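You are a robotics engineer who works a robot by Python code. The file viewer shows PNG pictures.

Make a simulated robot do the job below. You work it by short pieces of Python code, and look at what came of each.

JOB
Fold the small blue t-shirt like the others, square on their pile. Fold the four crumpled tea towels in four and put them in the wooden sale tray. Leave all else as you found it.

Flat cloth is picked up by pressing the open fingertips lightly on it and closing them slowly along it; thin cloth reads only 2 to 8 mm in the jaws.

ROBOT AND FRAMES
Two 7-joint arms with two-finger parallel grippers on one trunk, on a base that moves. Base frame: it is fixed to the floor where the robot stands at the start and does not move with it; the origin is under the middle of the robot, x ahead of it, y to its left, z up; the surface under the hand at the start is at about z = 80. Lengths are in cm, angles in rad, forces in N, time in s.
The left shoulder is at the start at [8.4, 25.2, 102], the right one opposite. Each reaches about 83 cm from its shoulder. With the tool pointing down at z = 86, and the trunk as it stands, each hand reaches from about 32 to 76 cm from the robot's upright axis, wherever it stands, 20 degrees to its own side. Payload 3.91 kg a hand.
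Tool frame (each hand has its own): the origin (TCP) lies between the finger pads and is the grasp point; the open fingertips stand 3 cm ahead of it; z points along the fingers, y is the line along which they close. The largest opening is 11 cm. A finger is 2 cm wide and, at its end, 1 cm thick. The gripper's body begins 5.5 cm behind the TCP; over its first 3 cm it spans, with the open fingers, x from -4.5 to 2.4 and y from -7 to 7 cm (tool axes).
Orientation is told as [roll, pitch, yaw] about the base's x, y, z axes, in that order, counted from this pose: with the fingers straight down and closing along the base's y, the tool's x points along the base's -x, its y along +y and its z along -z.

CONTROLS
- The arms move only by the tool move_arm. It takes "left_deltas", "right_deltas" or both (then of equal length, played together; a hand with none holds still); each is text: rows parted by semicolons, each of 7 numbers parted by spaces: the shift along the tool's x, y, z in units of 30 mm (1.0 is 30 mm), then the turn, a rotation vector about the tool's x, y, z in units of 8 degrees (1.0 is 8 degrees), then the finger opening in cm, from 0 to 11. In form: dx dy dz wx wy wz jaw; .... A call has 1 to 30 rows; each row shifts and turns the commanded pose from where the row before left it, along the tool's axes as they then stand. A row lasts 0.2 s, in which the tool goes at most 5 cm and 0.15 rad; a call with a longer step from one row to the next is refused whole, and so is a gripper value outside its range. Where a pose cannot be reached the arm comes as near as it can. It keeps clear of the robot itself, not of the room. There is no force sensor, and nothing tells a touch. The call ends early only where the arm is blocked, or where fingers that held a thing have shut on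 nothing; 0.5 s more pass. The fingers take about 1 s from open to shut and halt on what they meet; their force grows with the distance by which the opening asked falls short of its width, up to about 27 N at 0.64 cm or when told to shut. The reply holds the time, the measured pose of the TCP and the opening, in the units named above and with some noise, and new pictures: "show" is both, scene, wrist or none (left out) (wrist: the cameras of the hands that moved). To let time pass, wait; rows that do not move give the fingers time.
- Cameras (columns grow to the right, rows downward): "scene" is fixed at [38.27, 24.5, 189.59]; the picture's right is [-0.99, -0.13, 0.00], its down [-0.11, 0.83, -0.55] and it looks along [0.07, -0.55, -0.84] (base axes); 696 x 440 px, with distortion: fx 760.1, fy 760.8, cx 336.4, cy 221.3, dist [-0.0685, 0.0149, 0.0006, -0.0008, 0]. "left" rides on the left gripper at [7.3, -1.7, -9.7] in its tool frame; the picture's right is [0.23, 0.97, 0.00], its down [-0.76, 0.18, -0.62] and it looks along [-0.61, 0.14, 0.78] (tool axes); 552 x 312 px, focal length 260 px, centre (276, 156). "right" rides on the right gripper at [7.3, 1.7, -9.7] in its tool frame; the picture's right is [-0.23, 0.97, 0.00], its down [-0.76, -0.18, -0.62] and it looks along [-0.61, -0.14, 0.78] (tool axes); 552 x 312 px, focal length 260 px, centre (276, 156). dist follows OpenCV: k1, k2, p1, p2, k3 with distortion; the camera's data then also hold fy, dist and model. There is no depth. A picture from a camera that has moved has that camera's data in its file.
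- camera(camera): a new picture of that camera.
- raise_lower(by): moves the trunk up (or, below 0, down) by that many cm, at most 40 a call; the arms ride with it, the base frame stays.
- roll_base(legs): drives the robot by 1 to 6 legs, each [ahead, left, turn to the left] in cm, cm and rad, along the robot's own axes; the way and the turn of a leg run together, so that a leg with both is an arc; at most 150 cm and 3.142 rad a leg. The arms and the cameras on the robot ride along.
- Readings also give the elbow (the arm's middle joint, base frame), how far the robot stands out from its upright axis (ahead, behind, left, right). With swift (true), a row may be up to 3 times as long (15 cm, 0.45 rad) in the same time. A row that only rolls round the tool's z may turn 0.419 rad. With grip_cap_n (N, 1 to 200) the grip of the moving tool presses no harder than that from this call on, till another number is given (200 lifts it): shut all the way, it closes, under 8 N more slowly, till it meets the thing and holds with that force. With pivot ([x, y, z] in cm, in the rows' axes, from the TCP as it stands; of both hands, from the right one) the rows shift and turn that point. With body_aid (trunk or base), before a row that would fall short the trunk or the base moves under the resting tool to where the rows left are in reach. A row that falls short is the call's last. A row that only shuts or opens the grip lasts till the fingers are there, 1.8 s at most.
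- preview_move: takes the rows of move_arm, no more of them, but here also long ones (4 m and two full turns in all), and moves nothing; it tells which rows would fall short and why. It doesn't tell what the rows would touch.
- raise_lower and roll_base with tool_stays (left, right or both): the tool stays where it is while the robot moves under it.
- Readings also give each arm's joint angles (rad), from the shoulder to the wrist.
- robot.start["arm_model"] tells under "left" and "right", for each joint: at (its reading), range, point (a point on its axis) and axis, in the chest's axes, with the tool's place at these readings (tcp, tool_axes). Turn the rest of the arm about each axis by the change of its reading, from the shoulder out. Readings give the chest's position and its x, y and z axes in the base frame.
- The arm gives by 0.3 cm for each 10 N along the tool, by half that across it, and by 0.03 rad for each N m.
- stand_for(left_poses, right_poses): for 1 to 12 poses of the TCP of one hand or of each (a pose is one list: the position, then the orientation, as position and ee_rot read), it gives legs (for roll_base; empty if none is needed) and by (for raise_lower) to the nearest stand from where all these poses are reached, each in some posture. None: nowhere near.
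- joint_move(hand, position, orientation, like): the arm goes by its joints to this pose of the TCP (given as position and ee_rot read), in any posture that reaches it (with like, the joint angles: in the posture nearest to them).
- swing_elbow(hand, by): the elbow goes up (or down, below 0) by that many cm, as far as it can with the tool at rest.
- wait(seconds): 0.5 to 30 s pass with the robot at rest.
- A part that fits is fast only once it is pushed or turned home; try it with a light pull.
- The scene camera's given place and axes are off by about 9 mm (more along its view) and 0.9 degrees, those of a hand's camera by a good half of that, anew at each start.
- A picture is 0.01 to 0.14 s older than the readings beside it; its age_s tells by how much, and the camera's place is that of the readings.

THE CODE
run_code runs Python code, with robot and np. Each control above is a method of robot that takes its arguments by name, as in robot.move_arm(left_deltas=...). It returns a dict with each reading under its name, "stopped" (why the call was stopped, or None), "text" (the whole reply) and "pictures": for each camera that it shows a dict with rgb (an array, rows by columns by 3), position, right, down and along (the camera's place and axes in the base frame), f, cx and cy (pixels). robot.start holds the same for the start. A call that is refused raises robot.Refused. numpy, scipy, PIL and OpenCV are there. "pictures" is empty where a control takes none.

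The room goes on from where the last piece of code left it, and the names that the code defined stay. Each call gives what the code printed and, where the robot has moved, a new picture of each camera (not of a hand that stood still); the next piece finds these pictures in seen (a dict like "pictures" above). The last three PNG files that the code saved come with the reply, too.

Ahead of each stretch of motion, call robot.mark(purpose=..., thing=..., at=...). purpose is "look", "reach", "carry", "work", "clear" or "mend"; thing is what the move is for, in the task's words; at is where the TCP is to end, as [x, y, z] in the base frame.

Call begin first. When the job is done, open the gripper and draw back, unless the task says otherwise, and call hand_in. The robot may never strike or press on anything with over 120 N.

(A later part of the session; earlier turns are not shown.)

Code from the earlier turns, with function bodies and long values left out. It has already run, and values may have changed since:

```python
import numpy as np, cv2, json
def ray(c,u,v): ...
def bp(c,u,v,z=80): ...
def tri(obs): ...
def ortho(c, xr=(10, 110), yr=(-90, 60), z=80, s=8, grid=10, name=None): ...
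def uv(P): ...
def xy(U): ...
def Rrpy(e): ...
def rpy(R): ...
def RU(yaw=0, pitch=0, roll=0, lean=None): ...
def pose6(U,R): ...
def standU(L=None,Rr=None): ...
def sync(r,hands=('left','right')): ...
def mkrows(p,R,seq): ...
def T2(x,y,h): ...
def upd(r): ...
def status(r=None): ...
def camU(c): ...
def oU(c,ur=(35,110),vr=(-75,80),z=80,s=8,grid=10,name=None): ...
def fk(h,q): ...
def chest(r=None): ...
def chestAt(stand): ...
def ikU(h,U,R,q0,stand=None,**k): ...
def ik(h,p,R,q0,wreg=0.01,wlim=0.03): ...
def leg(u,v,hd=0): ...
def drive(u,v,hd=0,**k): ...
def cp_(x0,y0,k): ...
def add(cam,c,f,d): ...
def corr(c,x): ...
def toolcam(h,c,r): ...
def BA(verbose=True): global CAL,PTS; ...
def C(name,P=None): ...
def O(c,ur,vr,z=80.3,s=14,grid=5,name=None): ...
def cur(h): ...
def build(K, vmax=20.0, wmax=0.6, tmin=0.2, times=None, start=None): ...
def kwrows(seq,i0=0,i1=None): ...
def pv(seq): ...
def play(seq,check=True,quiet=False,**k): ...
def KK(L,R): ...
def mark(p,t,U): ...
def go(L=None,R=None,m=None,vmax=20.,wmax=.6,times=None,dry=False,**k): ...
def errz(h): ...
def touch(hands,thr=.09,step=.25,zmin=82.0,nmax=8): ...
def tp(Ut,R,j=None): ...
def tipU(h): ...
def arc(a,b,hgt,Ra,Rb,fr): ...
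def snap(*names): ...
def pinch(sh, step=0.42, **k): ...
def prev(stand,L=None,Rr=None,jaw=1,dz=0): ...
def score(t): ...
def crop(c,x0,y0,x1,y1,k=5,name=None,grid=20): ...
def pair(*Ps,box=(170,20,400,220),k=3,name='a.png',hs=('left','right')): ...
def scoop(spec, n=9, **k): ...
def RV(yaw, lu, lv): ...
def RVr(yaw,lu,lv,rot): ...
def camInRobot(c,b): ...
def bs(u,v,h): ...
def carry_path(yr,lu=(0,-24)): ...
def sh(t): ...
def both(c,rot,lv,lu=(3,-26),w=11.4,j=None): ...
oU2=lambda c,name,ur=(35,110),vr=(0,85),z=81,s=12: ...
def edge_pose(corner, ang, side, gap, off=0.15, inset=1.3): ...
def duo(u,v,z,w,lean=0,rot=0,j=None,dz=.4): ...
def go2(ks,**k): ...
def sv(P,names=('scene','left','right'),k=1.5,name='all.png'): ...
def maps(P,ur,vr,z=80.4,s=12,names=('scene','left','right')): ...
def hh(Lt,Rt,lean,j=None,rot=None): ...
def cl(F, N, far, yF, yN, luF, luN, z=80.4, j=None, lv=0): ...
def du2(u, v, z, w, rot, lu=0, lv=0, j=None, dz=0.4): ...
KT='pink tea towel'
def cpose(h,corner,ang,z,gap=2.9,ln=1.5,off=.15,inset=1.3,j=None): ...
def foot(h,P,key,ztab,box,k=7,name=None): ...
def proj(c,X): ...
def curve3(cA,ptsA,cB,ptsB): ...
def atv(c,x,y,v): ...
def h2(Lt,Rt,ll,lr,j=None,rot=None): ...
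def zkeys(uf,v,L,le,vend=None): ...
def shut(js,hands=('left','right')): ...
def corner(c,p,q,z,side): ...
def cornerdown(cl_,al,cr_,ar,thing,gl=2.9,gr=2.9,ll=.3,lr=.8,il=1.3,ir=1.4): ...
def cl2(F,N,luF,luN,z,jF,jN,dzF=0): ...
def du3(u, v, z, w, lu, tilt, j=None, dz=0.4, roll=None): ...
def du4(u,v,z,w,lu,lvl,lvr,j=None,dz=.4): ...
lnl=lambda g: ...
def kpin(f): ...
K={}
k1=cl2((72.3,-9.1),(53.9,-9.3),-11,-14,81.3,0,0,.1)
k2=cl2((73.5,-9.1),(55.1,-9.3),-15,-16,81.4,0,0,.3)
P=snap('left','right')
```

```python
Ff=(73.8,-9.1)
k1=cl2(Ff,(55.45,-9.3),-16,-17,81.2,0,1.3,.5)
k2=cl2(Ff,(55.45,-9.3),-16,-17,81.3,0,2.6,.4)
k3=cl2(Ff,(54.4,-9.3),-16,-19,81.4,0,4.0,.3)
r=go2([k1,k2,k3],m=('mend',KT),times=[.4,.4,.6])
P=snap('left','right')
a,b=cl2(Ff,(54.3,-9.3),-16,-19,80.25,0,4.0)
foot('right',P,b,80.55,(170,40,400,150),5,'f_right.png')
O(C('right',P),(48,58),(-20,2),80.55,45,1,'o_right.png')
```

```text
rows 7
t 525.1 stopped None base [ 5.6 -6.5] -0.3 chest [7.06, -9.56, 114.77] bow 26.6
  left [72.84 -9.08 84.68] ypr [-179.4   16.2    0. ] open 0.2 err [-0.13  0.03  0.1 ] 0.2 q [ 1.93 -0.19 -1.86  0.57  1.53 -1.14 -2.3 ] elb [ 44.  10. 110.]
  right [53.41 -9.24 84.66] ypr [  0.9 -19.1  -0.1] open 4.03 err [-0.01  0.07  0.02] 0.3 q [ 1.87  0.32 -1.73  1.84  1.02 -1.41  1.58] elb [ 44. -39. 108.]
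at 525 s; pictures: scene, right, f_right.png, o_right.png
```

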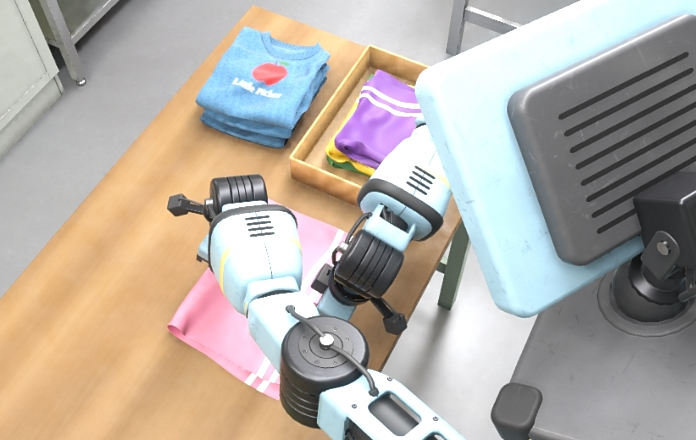

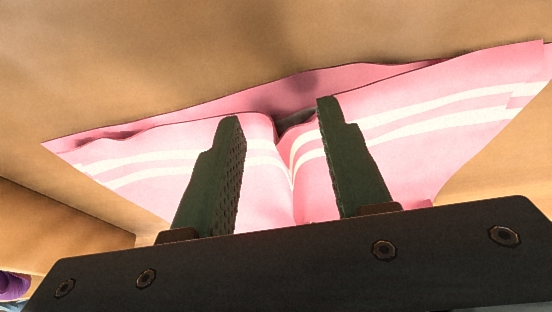

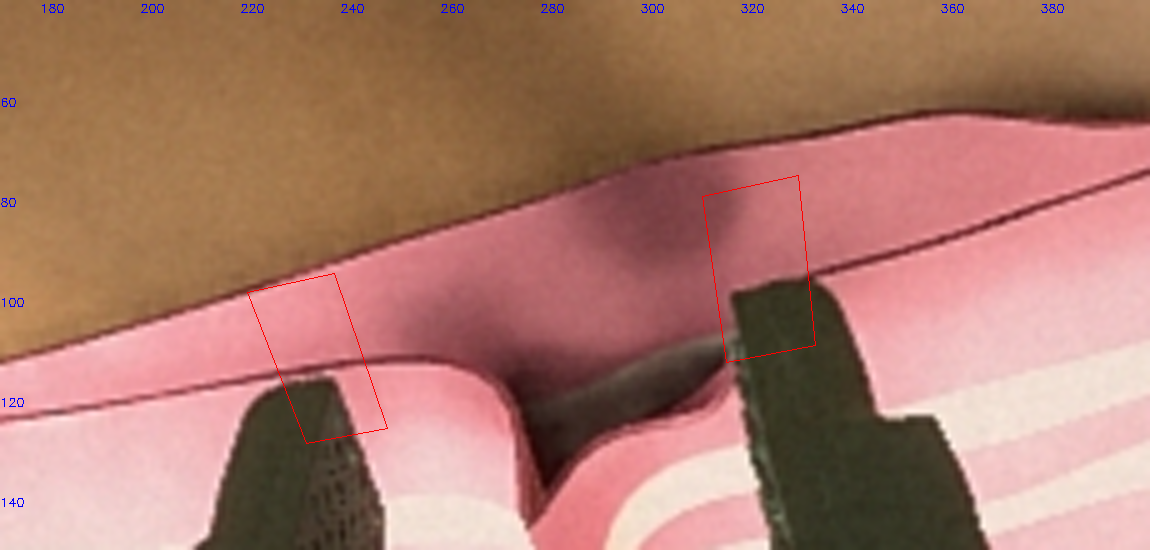

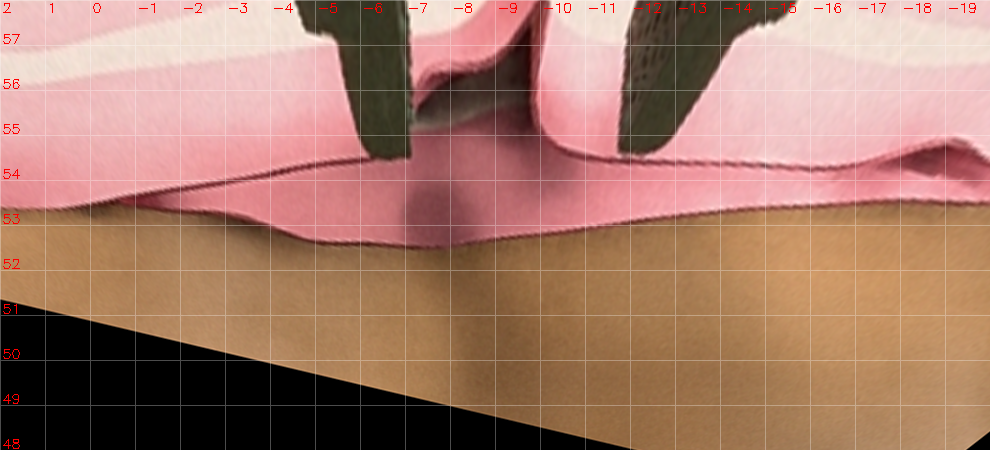

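```python
N=(54.62,-9.2)
a,b=cl2(Ff,N,-16,-19,80.35,0,4.0)
r=go(None,[b],m=('mend',KT),vmax=3)
touch(['right'],thr=.09,step=.15,zmin=82.7)
P=snap('right')
crop(P['right'],170,50,400,160,5,'f_right0.png')
shut((3.6,3.1,2.6,2.2),hands=('right',))
P=snap('left','right')
crop(P['right'],170,50,400,160,5,'f_right.png');
```

```text
rows 2
t 525.8 stopped None base [ 5.6 -6.5] -0.3 chest [7.04, -9.56, 114.77] bow 26.6
  left [72.83 -9.09 84.7 ] ypr [-179.4   16.2    0. ] open 0.2 err [-0.15  0.01  0.12] 0.2 q [ 1.93 -0.19 -1.86  0.57  1.53 -1.14 -2.3 ] elb [ 44.  10. 110.]
  right [53.55 -9.18 83.67] ypr [  0.4 -19.1  -0.2] open 4.03 err [-0.09  0.02  0.08] 0.2 q [ 1.85  0.31 -1.74  1.82  1.   -1.4   1.59] elb [ 43. -39. 107.]
{'right': (np.float64(83.51), np.float64(0.14))}
rows 4
t 528.1 stopped None base [ 5.6 -6.5] -0.3 chest [7.02, -9.56, 114.77] bow 26.6
  left [72.82 -9.09 84.7 ] ypr [-179.4   16.2    0. ] open 0.2 err [-0.15  0.02  0.12] 0.2 q [ 1.93 -0.19 -1.86  0.57  1.53 -1.14 -2.3 ] elb [ 44.  10. 110.]
  right [53.58 -9.17 83.65] ypr [  0.3 -19.1   0. ] open 2.13 err [-0.06  0.03  0.14] 0.1 q [ 1.85  0.31 -1.73  1.82  1.   -1.4   1.59] elb [ 43. -39. 107.]
at 528 s; pictures: scene, right, f_right0.png, f_right.png
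```

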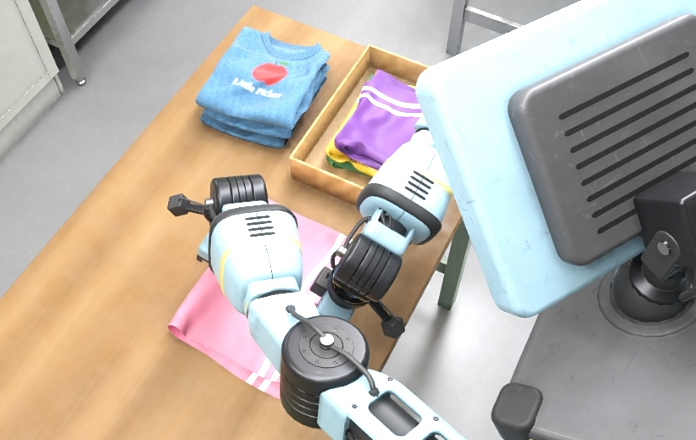

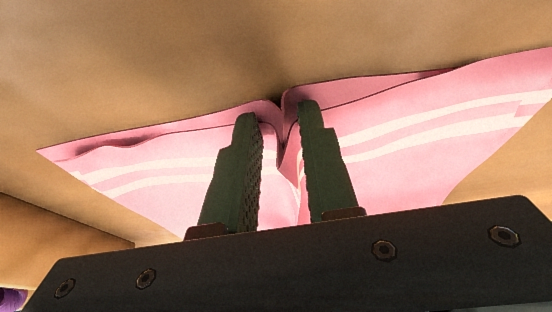

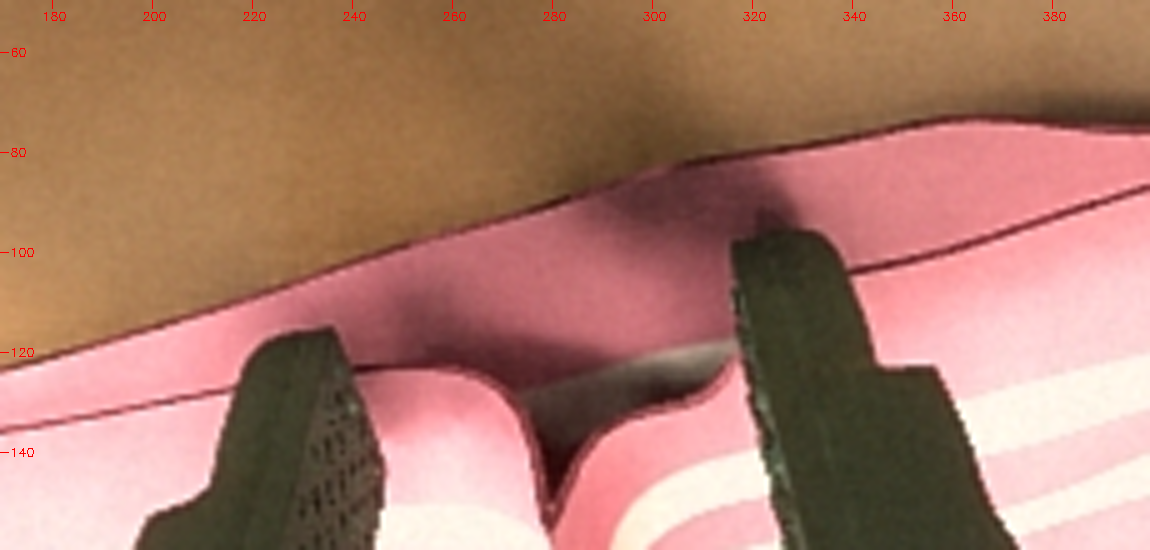

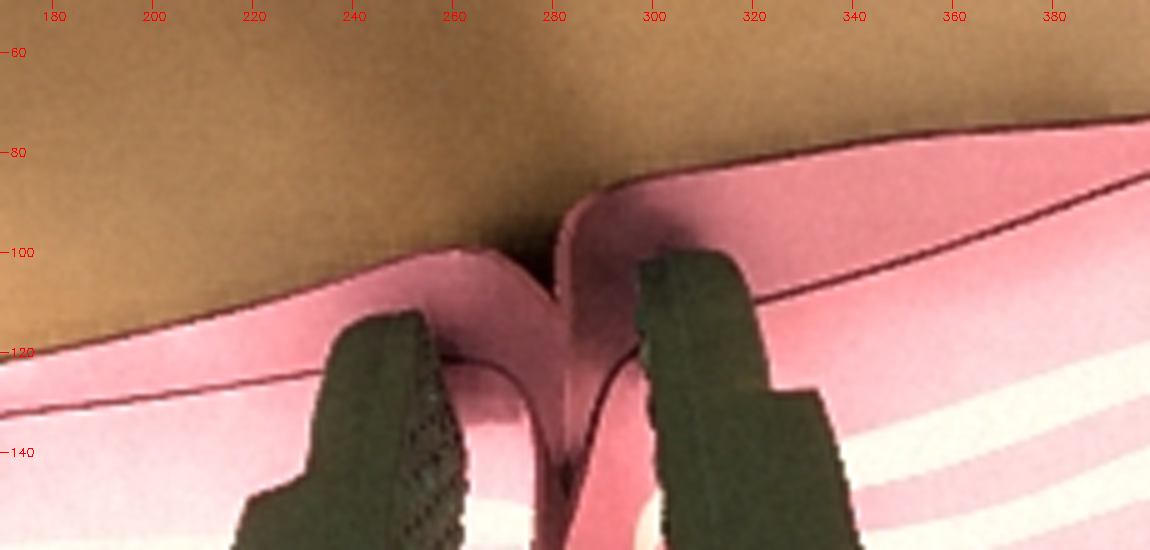

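```python
U,R,j=cur('right')
mark('reach',KT,U)
play({'right':[(U+[0,0,.03],R,j) for j in(1.7,1.2,.7,0,0)]},check=False)
Ff=(73.6,-9.1)
k1=cl2(Ff,N,-16,-18,81.4,0,0,.3)
k2=cl2((73.5,-9.1),N,-15,-17,86,0,0,0)
r=go2([k1,k2],m=('work',KT),vmax=[3,6])
P=snap('left','right')
crop(P['right'],170,30,400,160,5,'f_right.png');
```

```text
rows 5
t 530.1 stopped None base [ 5.6 -6.5] -0.3 chest [7.05, -9.55, 114.77] bow 26.6
  left [72.83 -9.08 84.69] ypr [-179.4   16.2    0. ] open 0.2 err [-0.14  0.03  0.11] 0.2 q [ 1.93 -0.19 -1.86  0.57  1.53 -1.14 -2.3 ] elb [ 44.  10. 110.]
  right [53.59 -9.18 83.65] ypr [  0.3 -19.3   0. ] open 0.34 err [-0.05  0.03  0.11] 0.3 q [ 1.85  0.31 -1.73  1.82  1.   -1.4   1.59] elb [ 43. -39. 107.]
rows 6
t 531.7 stopped None base [ 5.6 -6.5] -0.3 chest [7.1, -9.56, 114.69] bow 26.7
  left [72.54 -9.08 88.99] ypr [-179.4   15.1    0. ] open 0.2 err [-0.18  0.02  0.09] 0.3 q [ 2.01 -0.15 -1.82  0.66  1.54 -1.22 -2.27] elb [ 44.  11. 112.]
  right [53.72 -9.2  89.23] ypr [  0.4 -17.2  -0. ] open 0.34 err [-0.02 -0.   -0.04] 0.2 q [ 1.94  0.32 -1.66  1.85  1.15 -1.47  1.55] elb [ 44. -40. 110.]
at 532 s; pictures: scene, right, left, f_right.png
```

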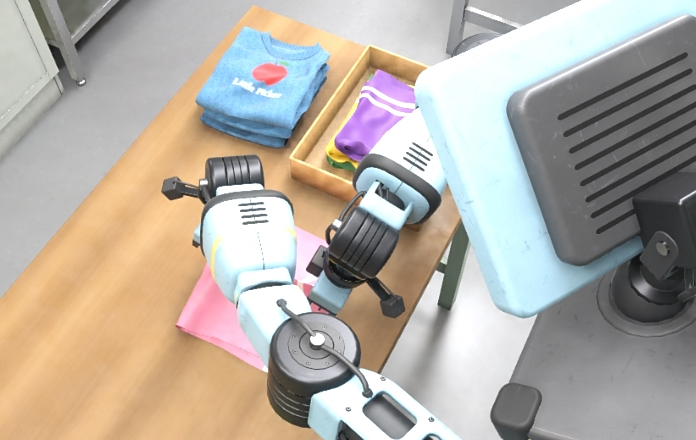

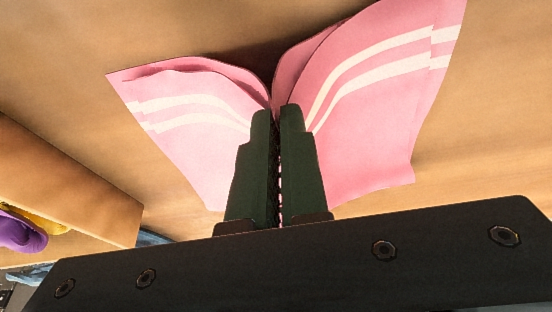

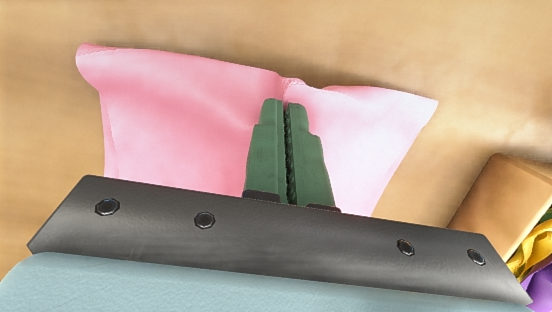

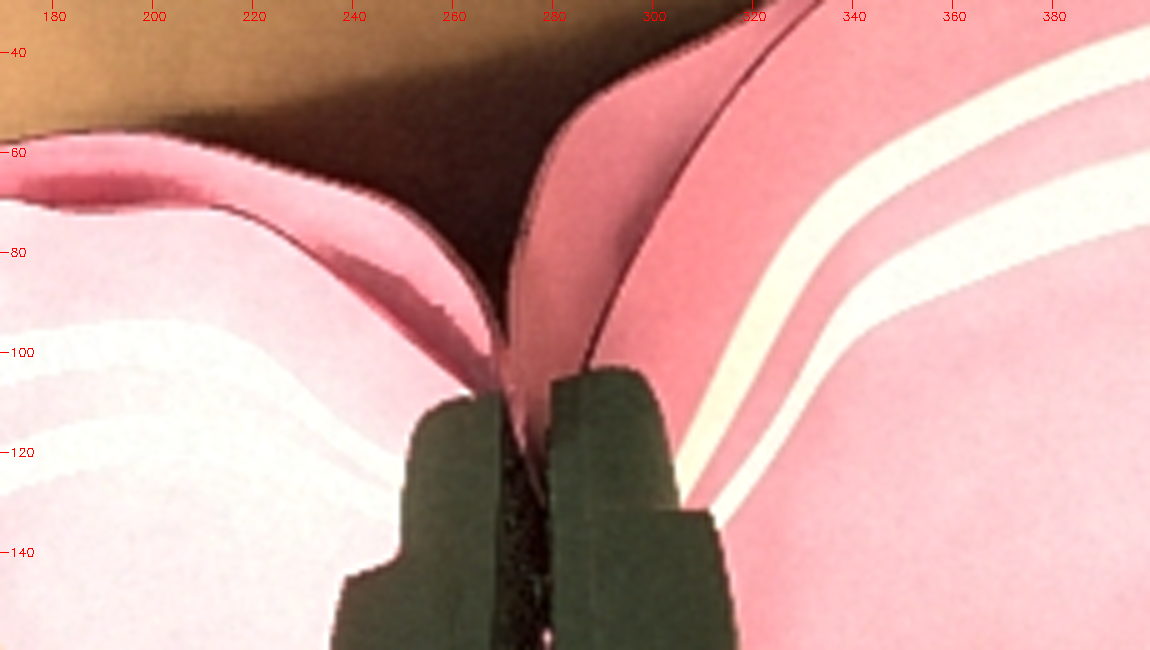

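```python
k=cl2((71.9,-9.1),(53.0,-9.2),-12,-15,99,0,0,0)
go2([k],dry=True,vmax=12)
r=go2([k],m=('work',KT),vmax=12)
P=snap('scene','left','right');sv(P,k=2)
```

```text
6 every row is in reach
rows 6
t 533.3 stopped None base [ 5.6 -6.5] -0.3 chest [7.06, -9.55, 114.77] bow 26.6
  left [ 71.16  -9.12 102.02] ypr [-179.8   12.     0. ] open 0.2 err [-0.12 -0.01  0.09] 0.1 q [ 2.21 -0.12 -1.73  0.7   1.66 -1.45 -2.31] elb [ 44.  11. 119.]
  right [ 52.24  -9.22 102.29] ypr [  0.4 -15.    0.1] open 0.34 err [ 0.02 -0.02 -0.01] 0.2 q [ 2.12  0.32 -1.46  1.88  1.43 -1.66  1.52] elb [ 44. -40. 117.]
at 534 s; pictures: scene, right, left, scene_v.png, left_v.png, right_v.png
```

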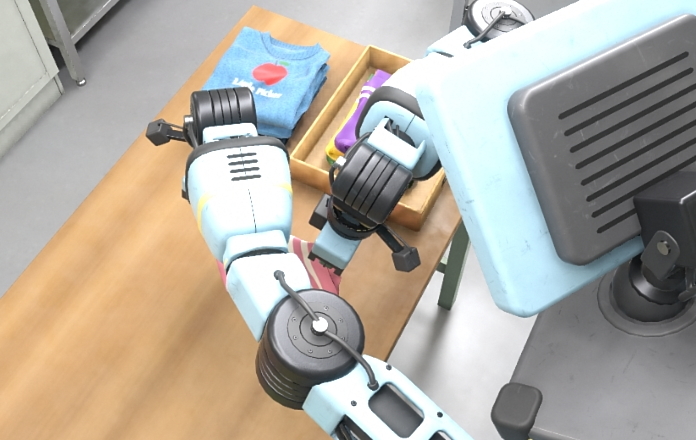

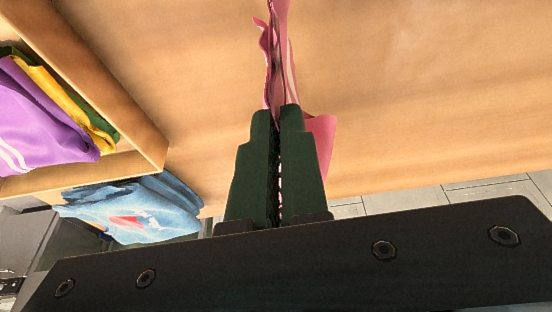

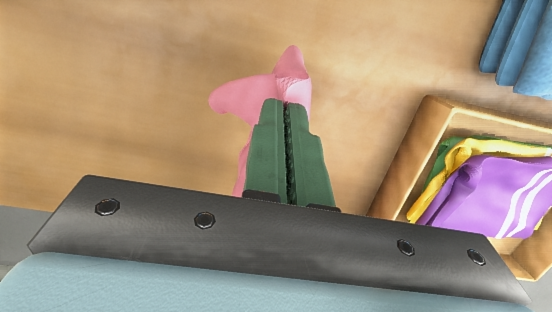

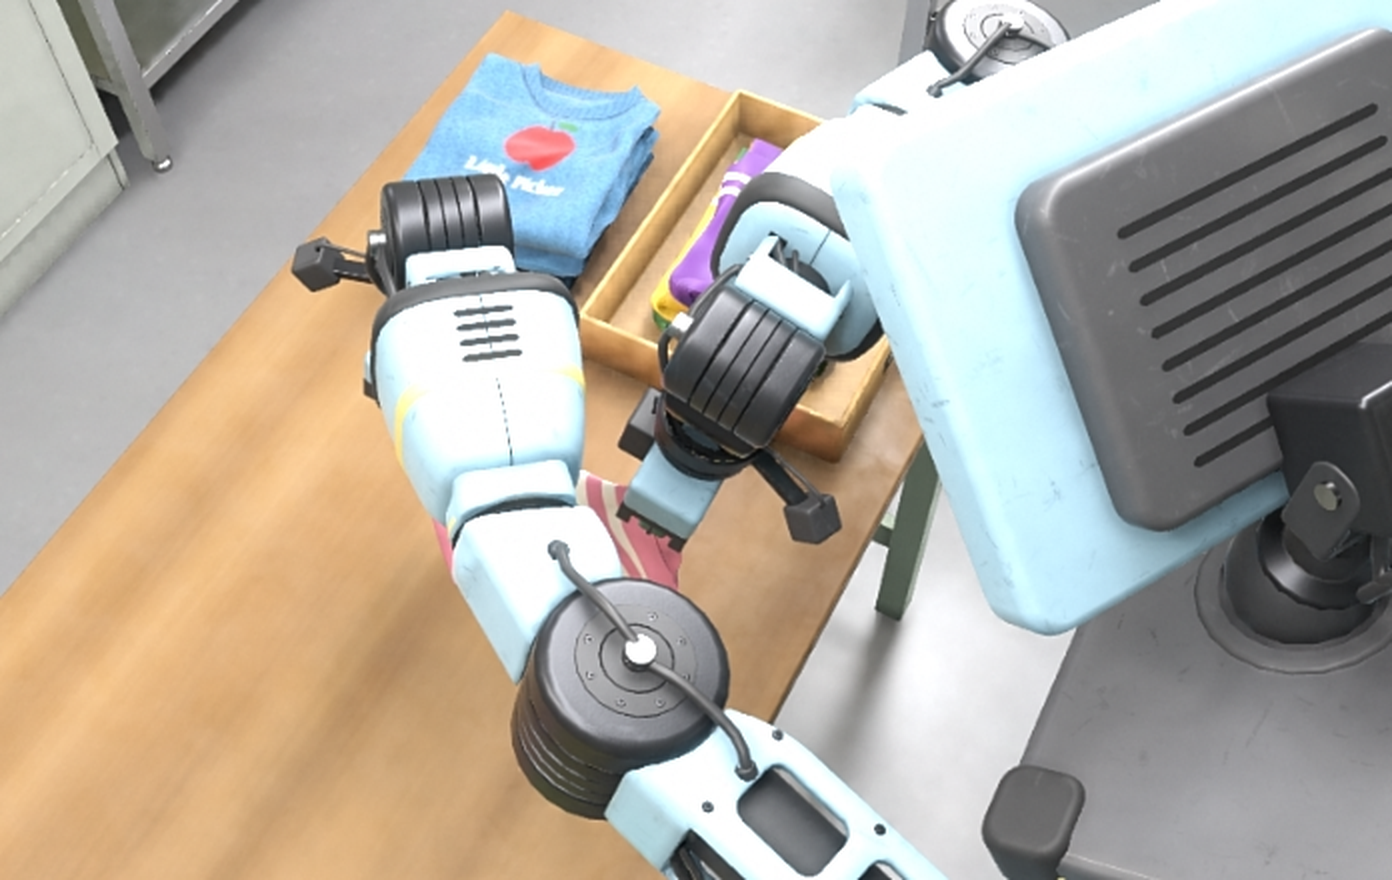

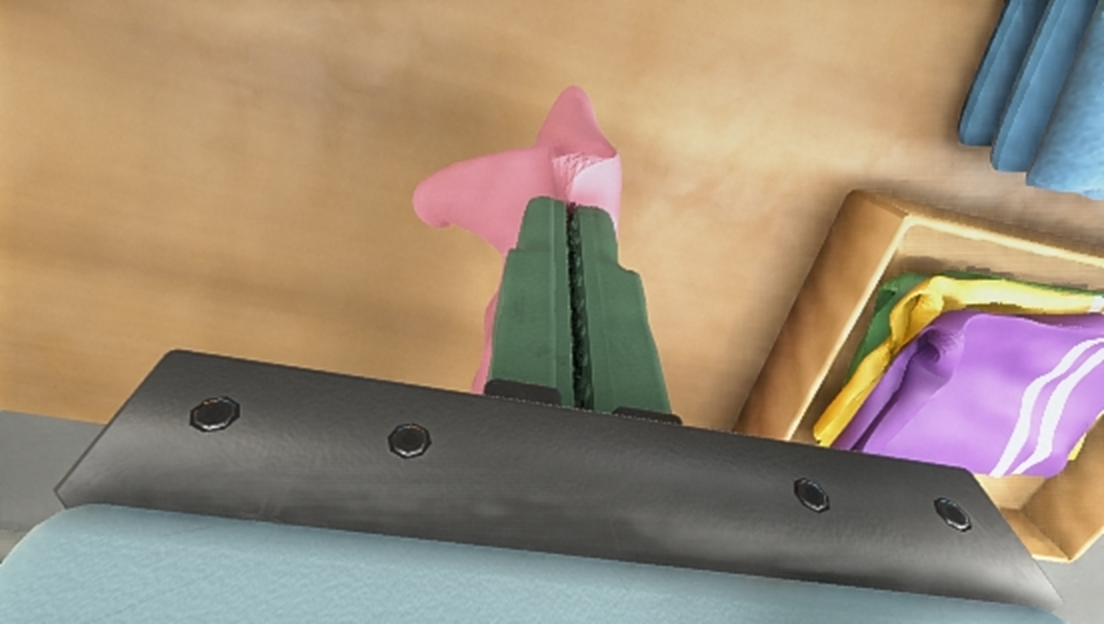

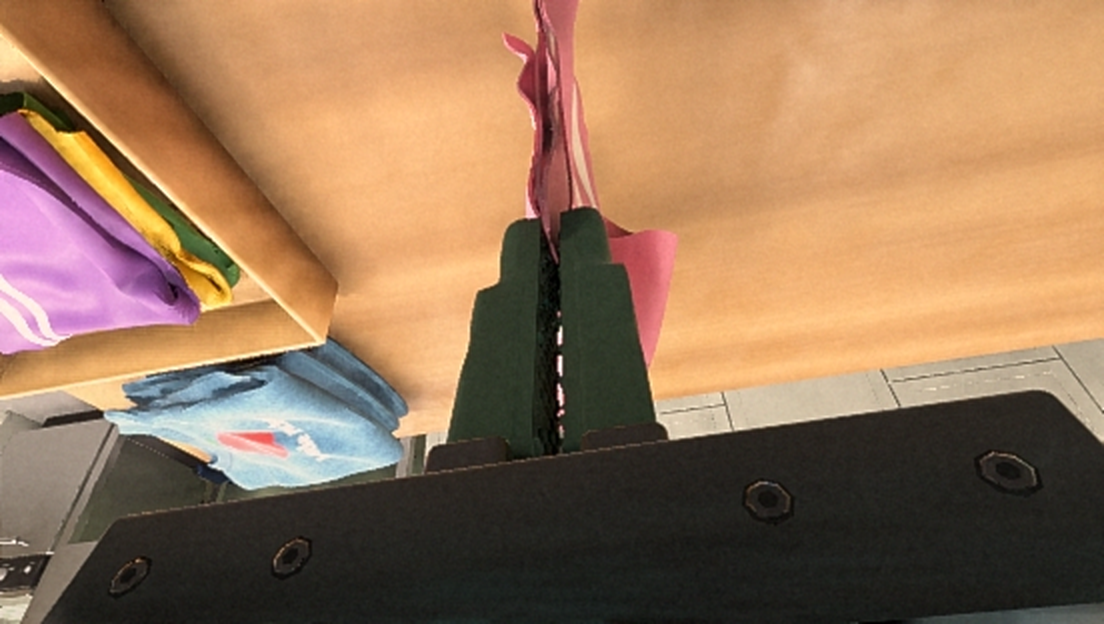

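```python
W=18.8
ks=[du2(53,-7,101.5,W,-50,-15,-12,0), du4(41,-4.5,102.5,W,-12,-24,-15,0)]
go2(ks,dry=True,vmax=15,wmax=.55)
r=go2(ks,m=('carry',KT),vmax=15,wmax=.55)
P=snap('scene','left','right');sv(P,k=2)
```

```text
15 every row is in reach
rows 15
t 538.6 stopped None base [ 5.6 -6.5] -0.3 chest [7.06, -9.57, 114.76] bow 26.6
  left [ 40.31   3.68 105.19] ypr [-84.6  23.5  13.3] open 0.22 err [-0.12 -0.    0.01] 0.2 q [ 2.66  0.28 -1.83  2.2   1.92 -1.64  0.24] elb [ 39.  25. 132.]
  right [ 40.38 -14.67 105.63] ypr [ 93.4 -14.9 -12.4] open 0.31 err [-0.01  0.   -0.1 ] 0.3 q [ 2.13  0.65 -1.29  2.38  1.62 -1.52  0.14] elb [ 39. -50. 117.]
at 539 s; pictures: scene, right, left, scene_v.png, left_v.png, right_v.png
```

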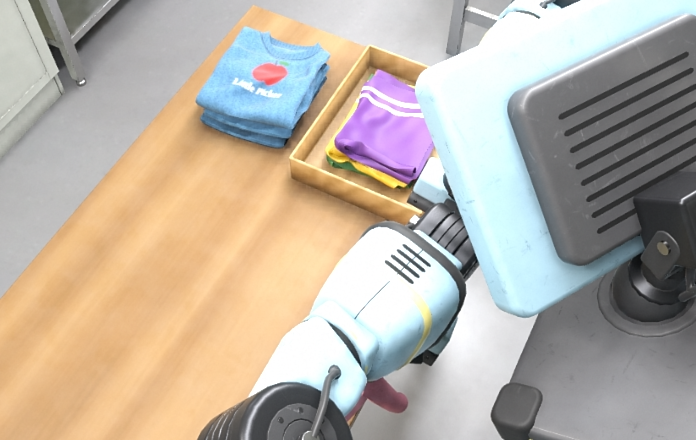

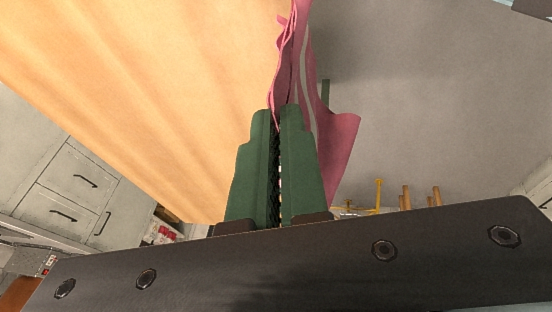

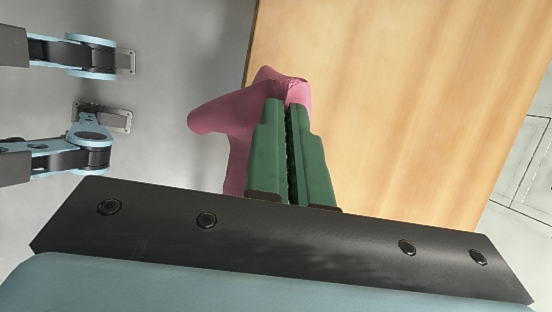

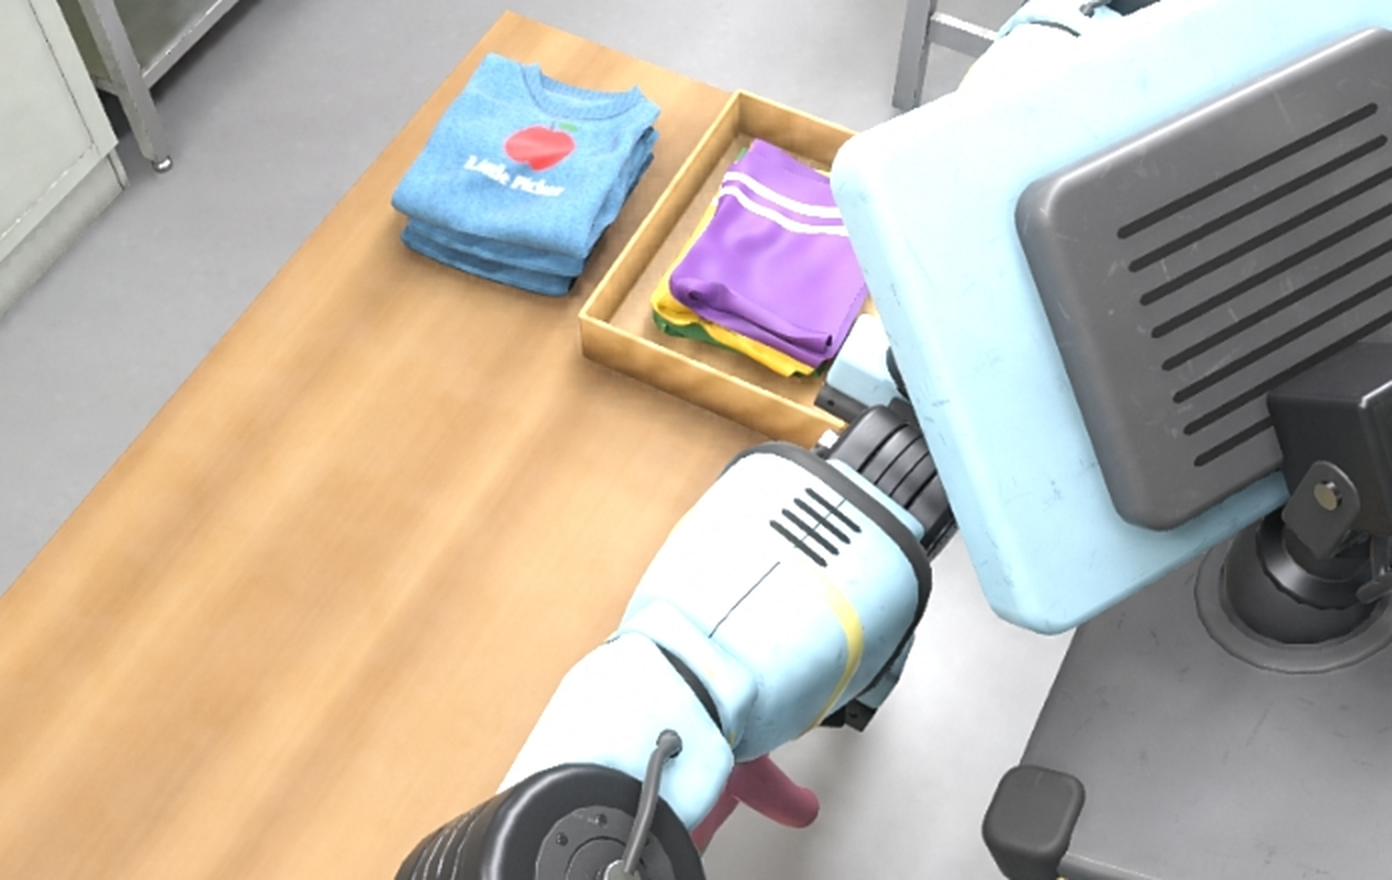

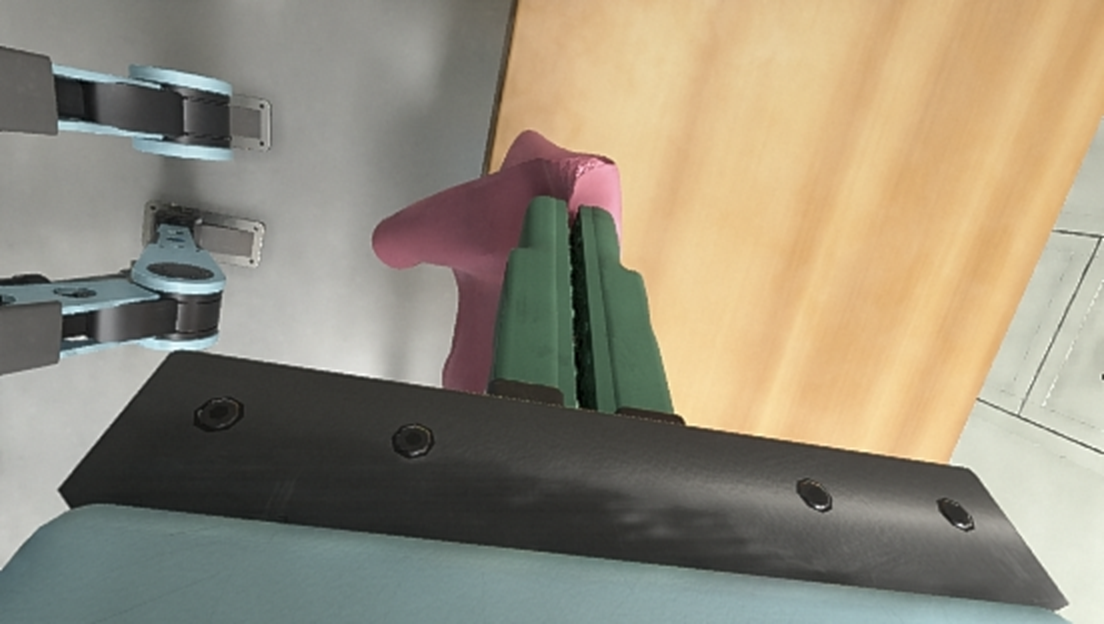

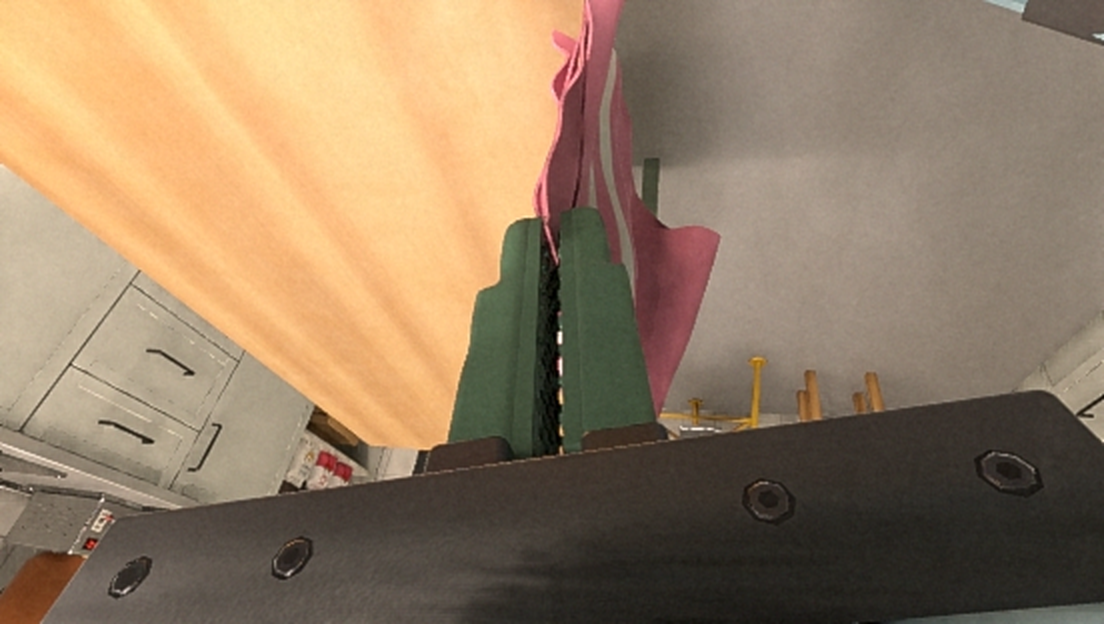

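```python
cs=[C(n,P) for n in('scene','left','right')]
def T3(d):
    A=np.zeros((3,3));b=np.zeros(3);rays=[]
    for n,px in d.items():
        c=C(n,P);p0=np.array(bp(c,*px,60.)) if False else None
    return None
try:
    print(tri((cs[0],(408,403)),(cs[1],(187,121)),(cs[2],(359,119))))
except Exception as e: print(e)
```

```text
tri() takes 1 positional argument but 3 were given
at 539 s; pictures: none, as the robot has not moved
```

```python
print(tri([(cs[0],408,403),(cs[1],187,121),(cs[2],359,119)]))
print(tri([(cs[0],408,403),(cs[1],187,121)]))
print(tri([(cs[1],187,121),(cs[2],359,119)]))
print(tipU('left'),tipU('right'))
crop(P['left'],170,50,330,200,6,'f_left.png');crop(P['right'],250,0,380,220,5,'f_right.png');crop(P['scene'],330,360,430,440,8,'f_scene.png');
```

```text
(array([35.82640828,  1.33077062, 88.82506887]), [0.2808873830484422, 0.19773307434107795, 0.08785096302838873])
(array([35.78422245,  1.31736017, 88.78677892]), [0.23886155854393912, 0.2388615585439531])
(array([35.95624344,  1.40884707, 88.76452417]), [0.046549545512222575, 0.04654954551222642])
[ 41.    4.9 102.5] [ 41.  -13.9 102.9]
at 539 s; pictures: f_left.png, f_right.png, f_scene.png
```

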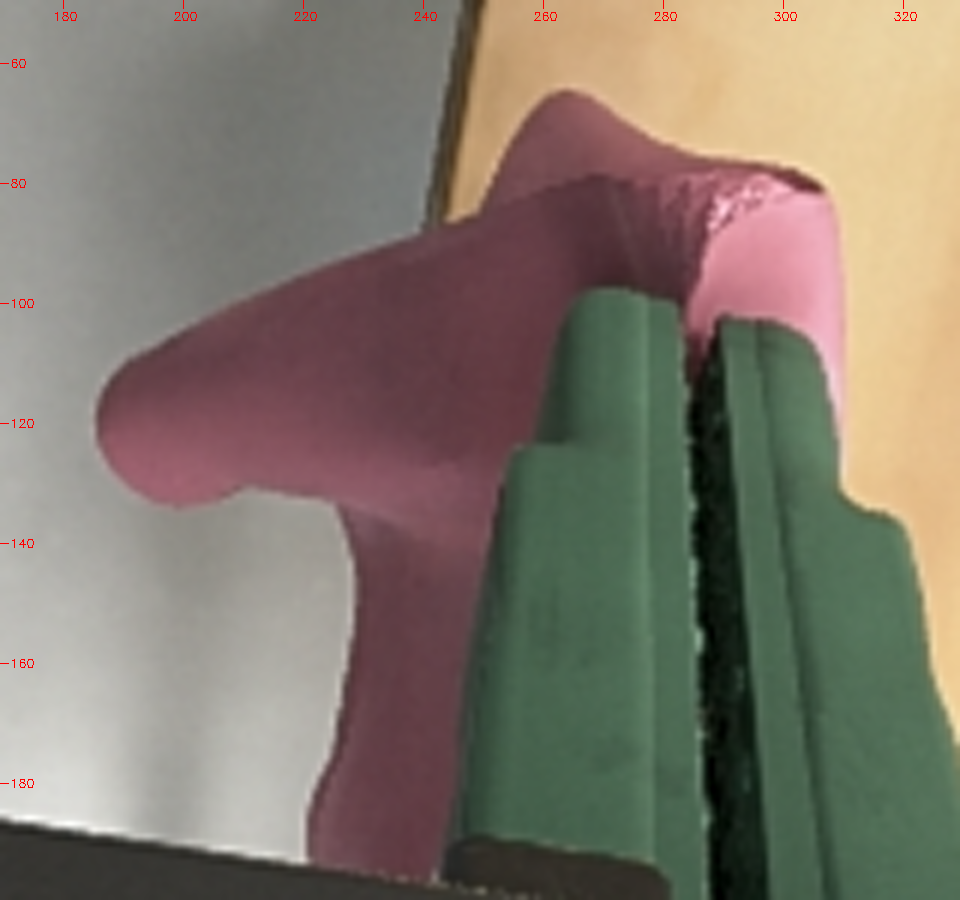

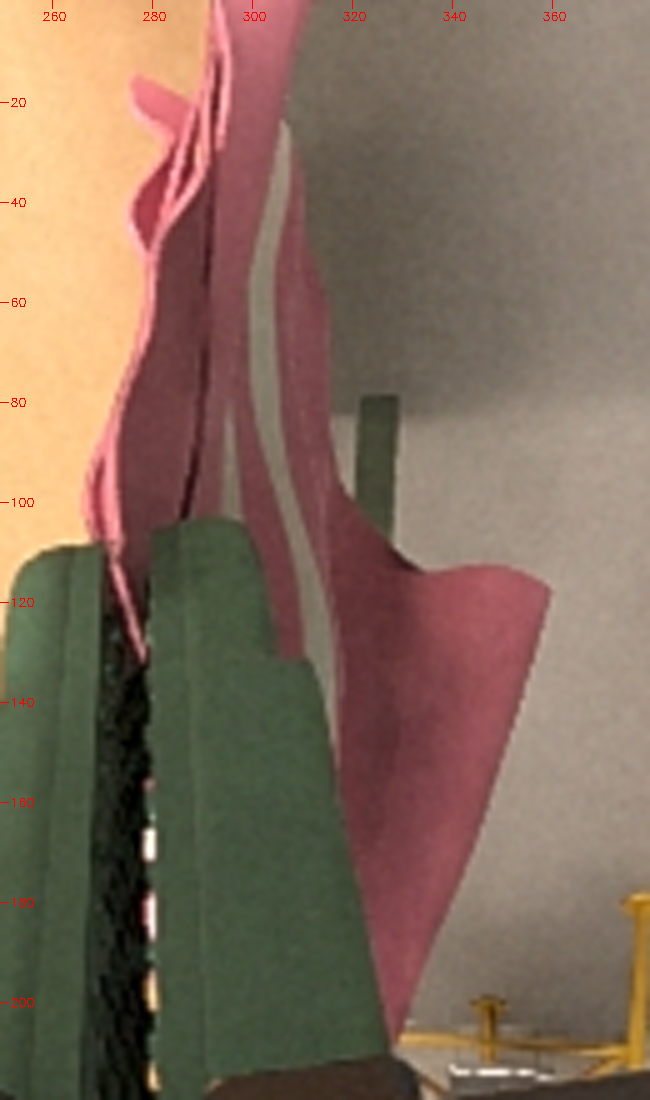

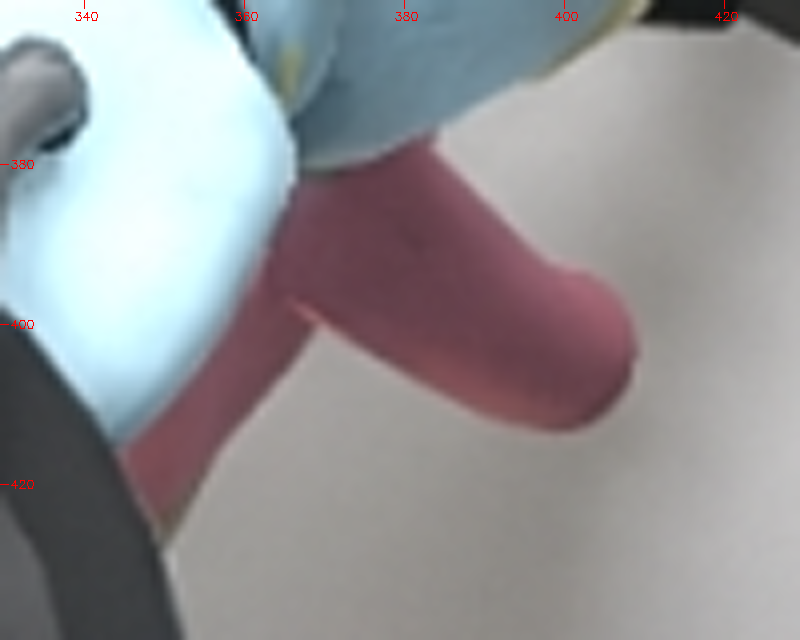

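```python
mark('carry',KT,(40.5,-37.4,105))
drive(6,-48.6,0)
P=snap('scene','left','right');sv(P,k=2)
print(tipU('left'),tipU('right'))
```

```text
t 543.4 stopped None base [  5.3 -48.8] -0.4 chest [-7.75, -49.27, 114.76] bow 26.6
  left [ 40.45 -38.67 105.19] ypr [-84.6  23.4  13.2] open 0.22 err [0. 0. 0.] 0.0 q [ 2.66  0.28 -1.83  2.2   1.92 -1.64  0.24] elb [ 39. -17. 132.]
  right [ 40.54 -57.1  105.66] ypr [ 93.3 -14.8 -12.4] open 0.31 err [0. 0. 0.] 0.0 q [ 2.13  0.65 -1.29  2.38  1.62 -1.52  0.14] elb [ 40. -92. 117.]
[ 41.02133863 -37.44760318 102.50992783] [ 41.14105172 -56.31296881 102.82732149]
at 544 s; pictures: scene, right, left, scene_v.png, left_v.png, right_v.png
```

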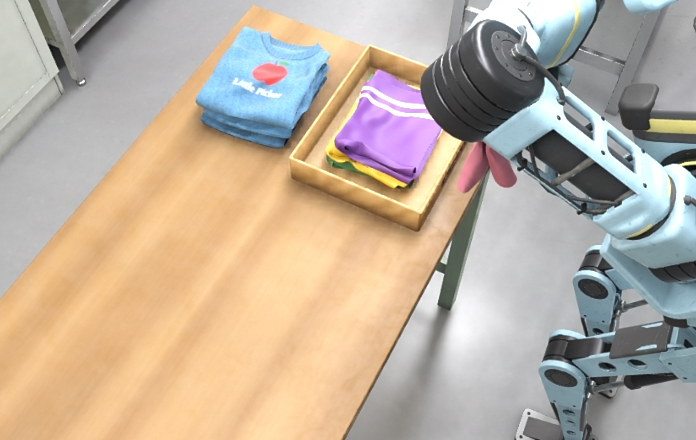

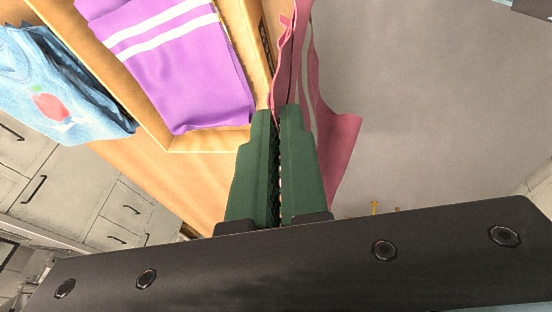

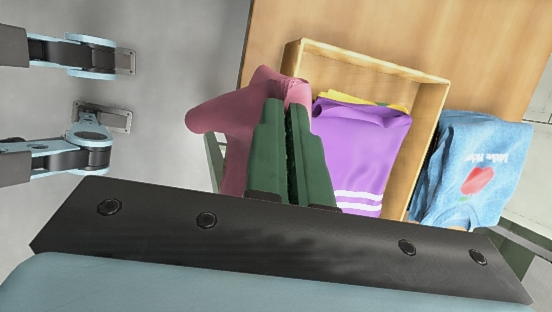

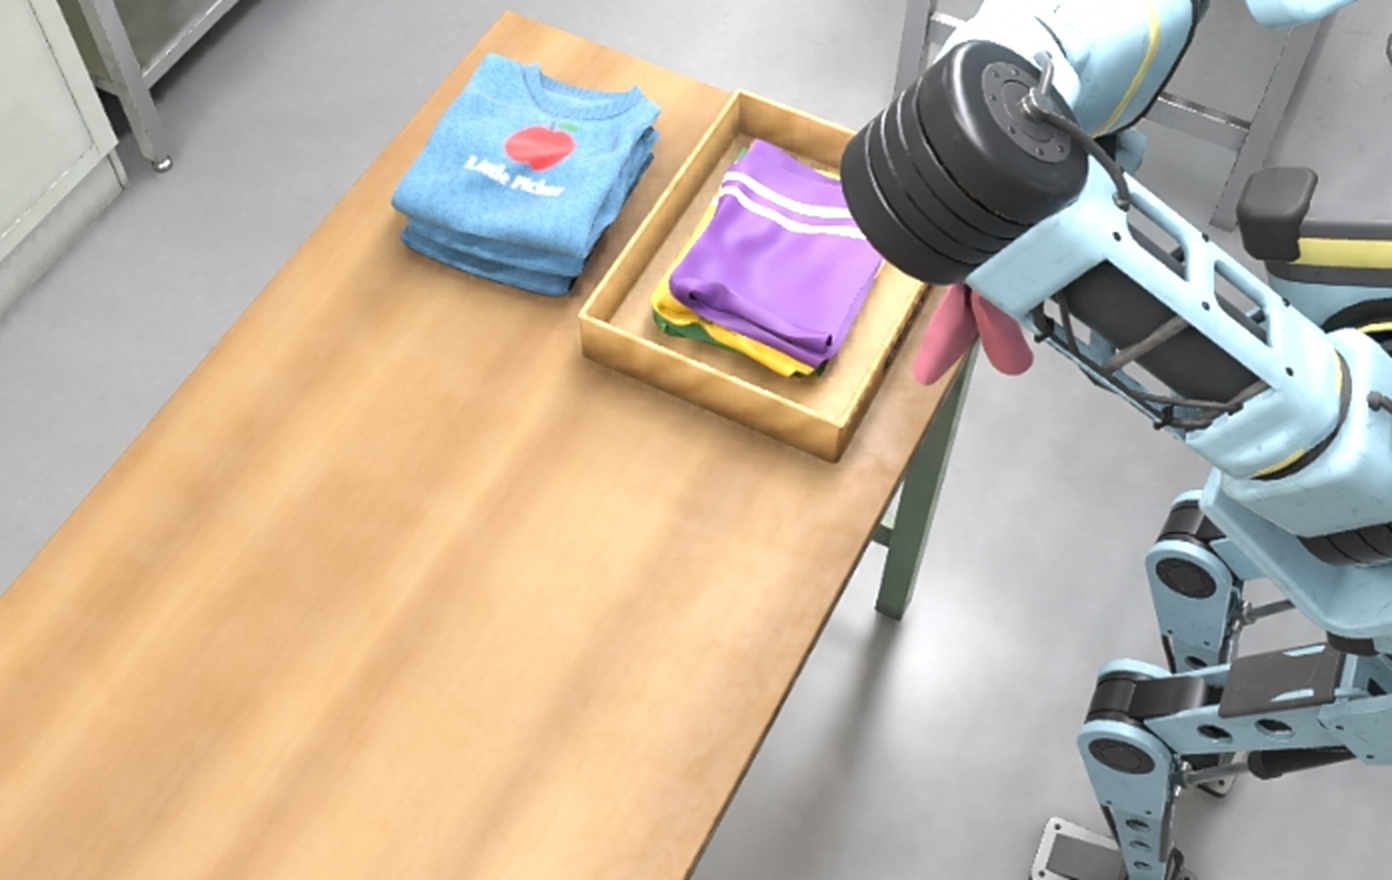

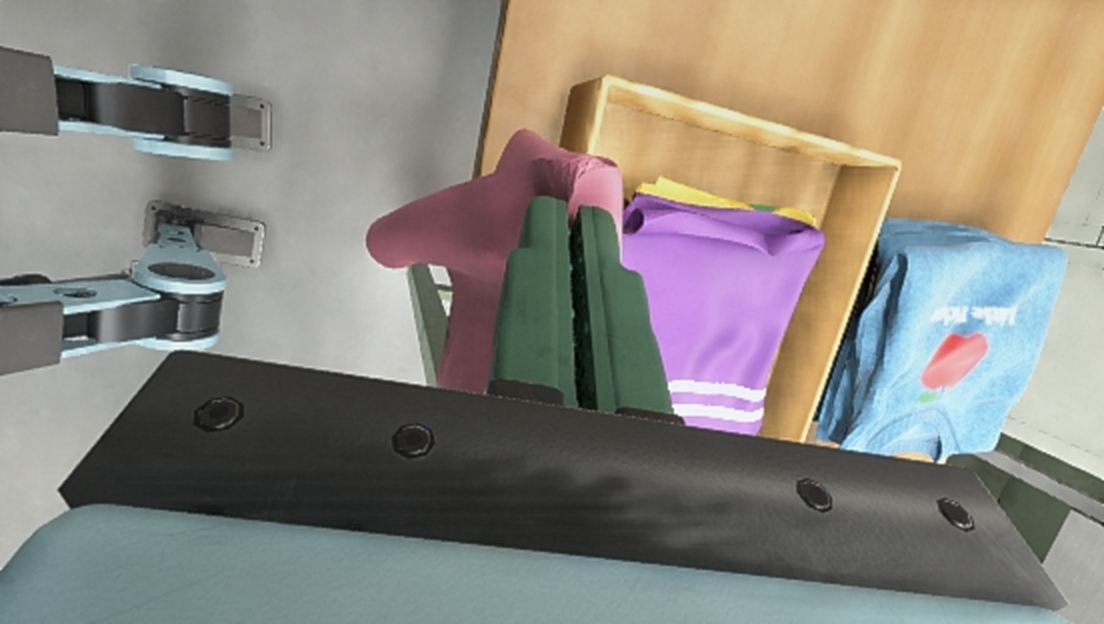

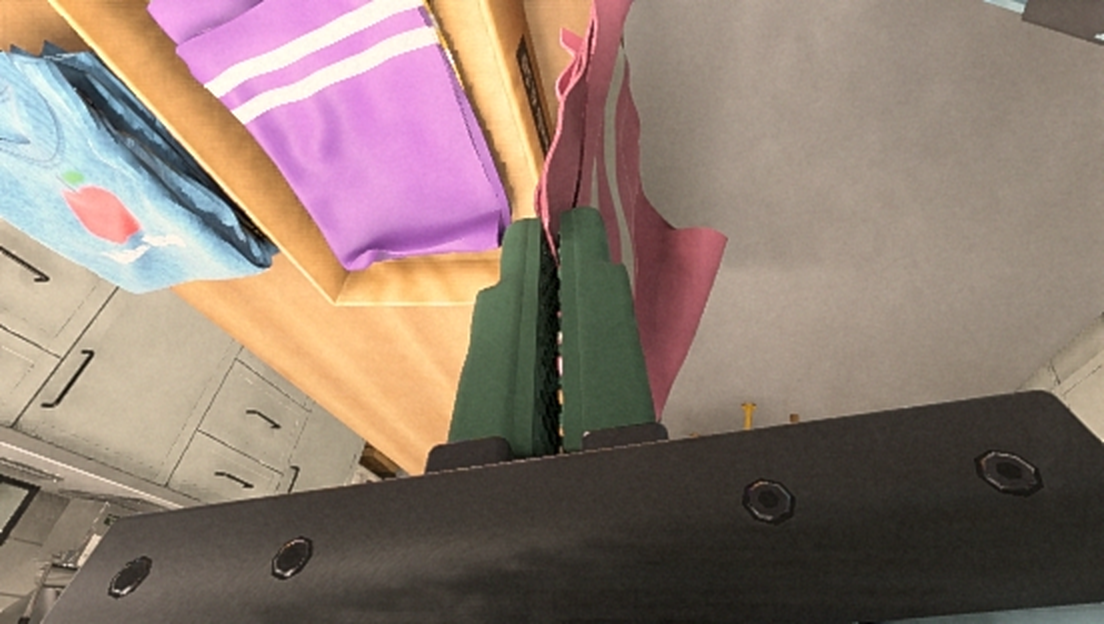

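```python
def du5(u,v,z,w,lu,lvl,lvr,yl=0,j=0,dz=.4):
    return tp((u,v+w/2,z),RV(-90+yl,lu,lvl),j),tp((u,v-w/2,z+dz),RV(90,lu,lvr),j)
ks=[du5(41,-46.3,96.3,W,-12,-22,-15,-6),du5(48,-46.2,93.8,W,-6,-18,-15,-14,dz=1.0),du5(55.5,-46.2,92.0,W,0,-14,-15,-20,dz=1.8)]
go2(ks,dry=True,vmax=10)
r=go2(ks,m=('carry',KT),vmax=10)
P=snap('scene','left','right');sv(P,k=2)
crop(P['scene'],280,30,520,240,5,'scene_v.png');
```

```text
11 every row is in reach
rows 11
t 546.9 stopped None base [  5.3 -48.8] -0.4 chest [-7.76, -49.39, 114.68] bow 26.7
  left [ 55.45 -37.66  94.91] ypr [-110.4   13.1   -4.9] open 0.22 err [-0.05 -0.13 -0.  ] 0.2 q [ 2.32  0.35 -1.95  1.68  1.74 -1.5  -0.65] elb [ 43. -15. 122.]
  right [ 55.49 -56.43  96.7 ] ypr [ 90.1 -15.2  -0.3] open 0.31 err [-0.01 -0.05  0.  ] 0.3 q [ 1.94  0.54 -1.41  1.76  1.6  -1.44 -0.37] elb [ 42. -89. 111.]
at 547 s; pictures: scene, right, left, left_v.png, right_v.png, scene_v.png
```

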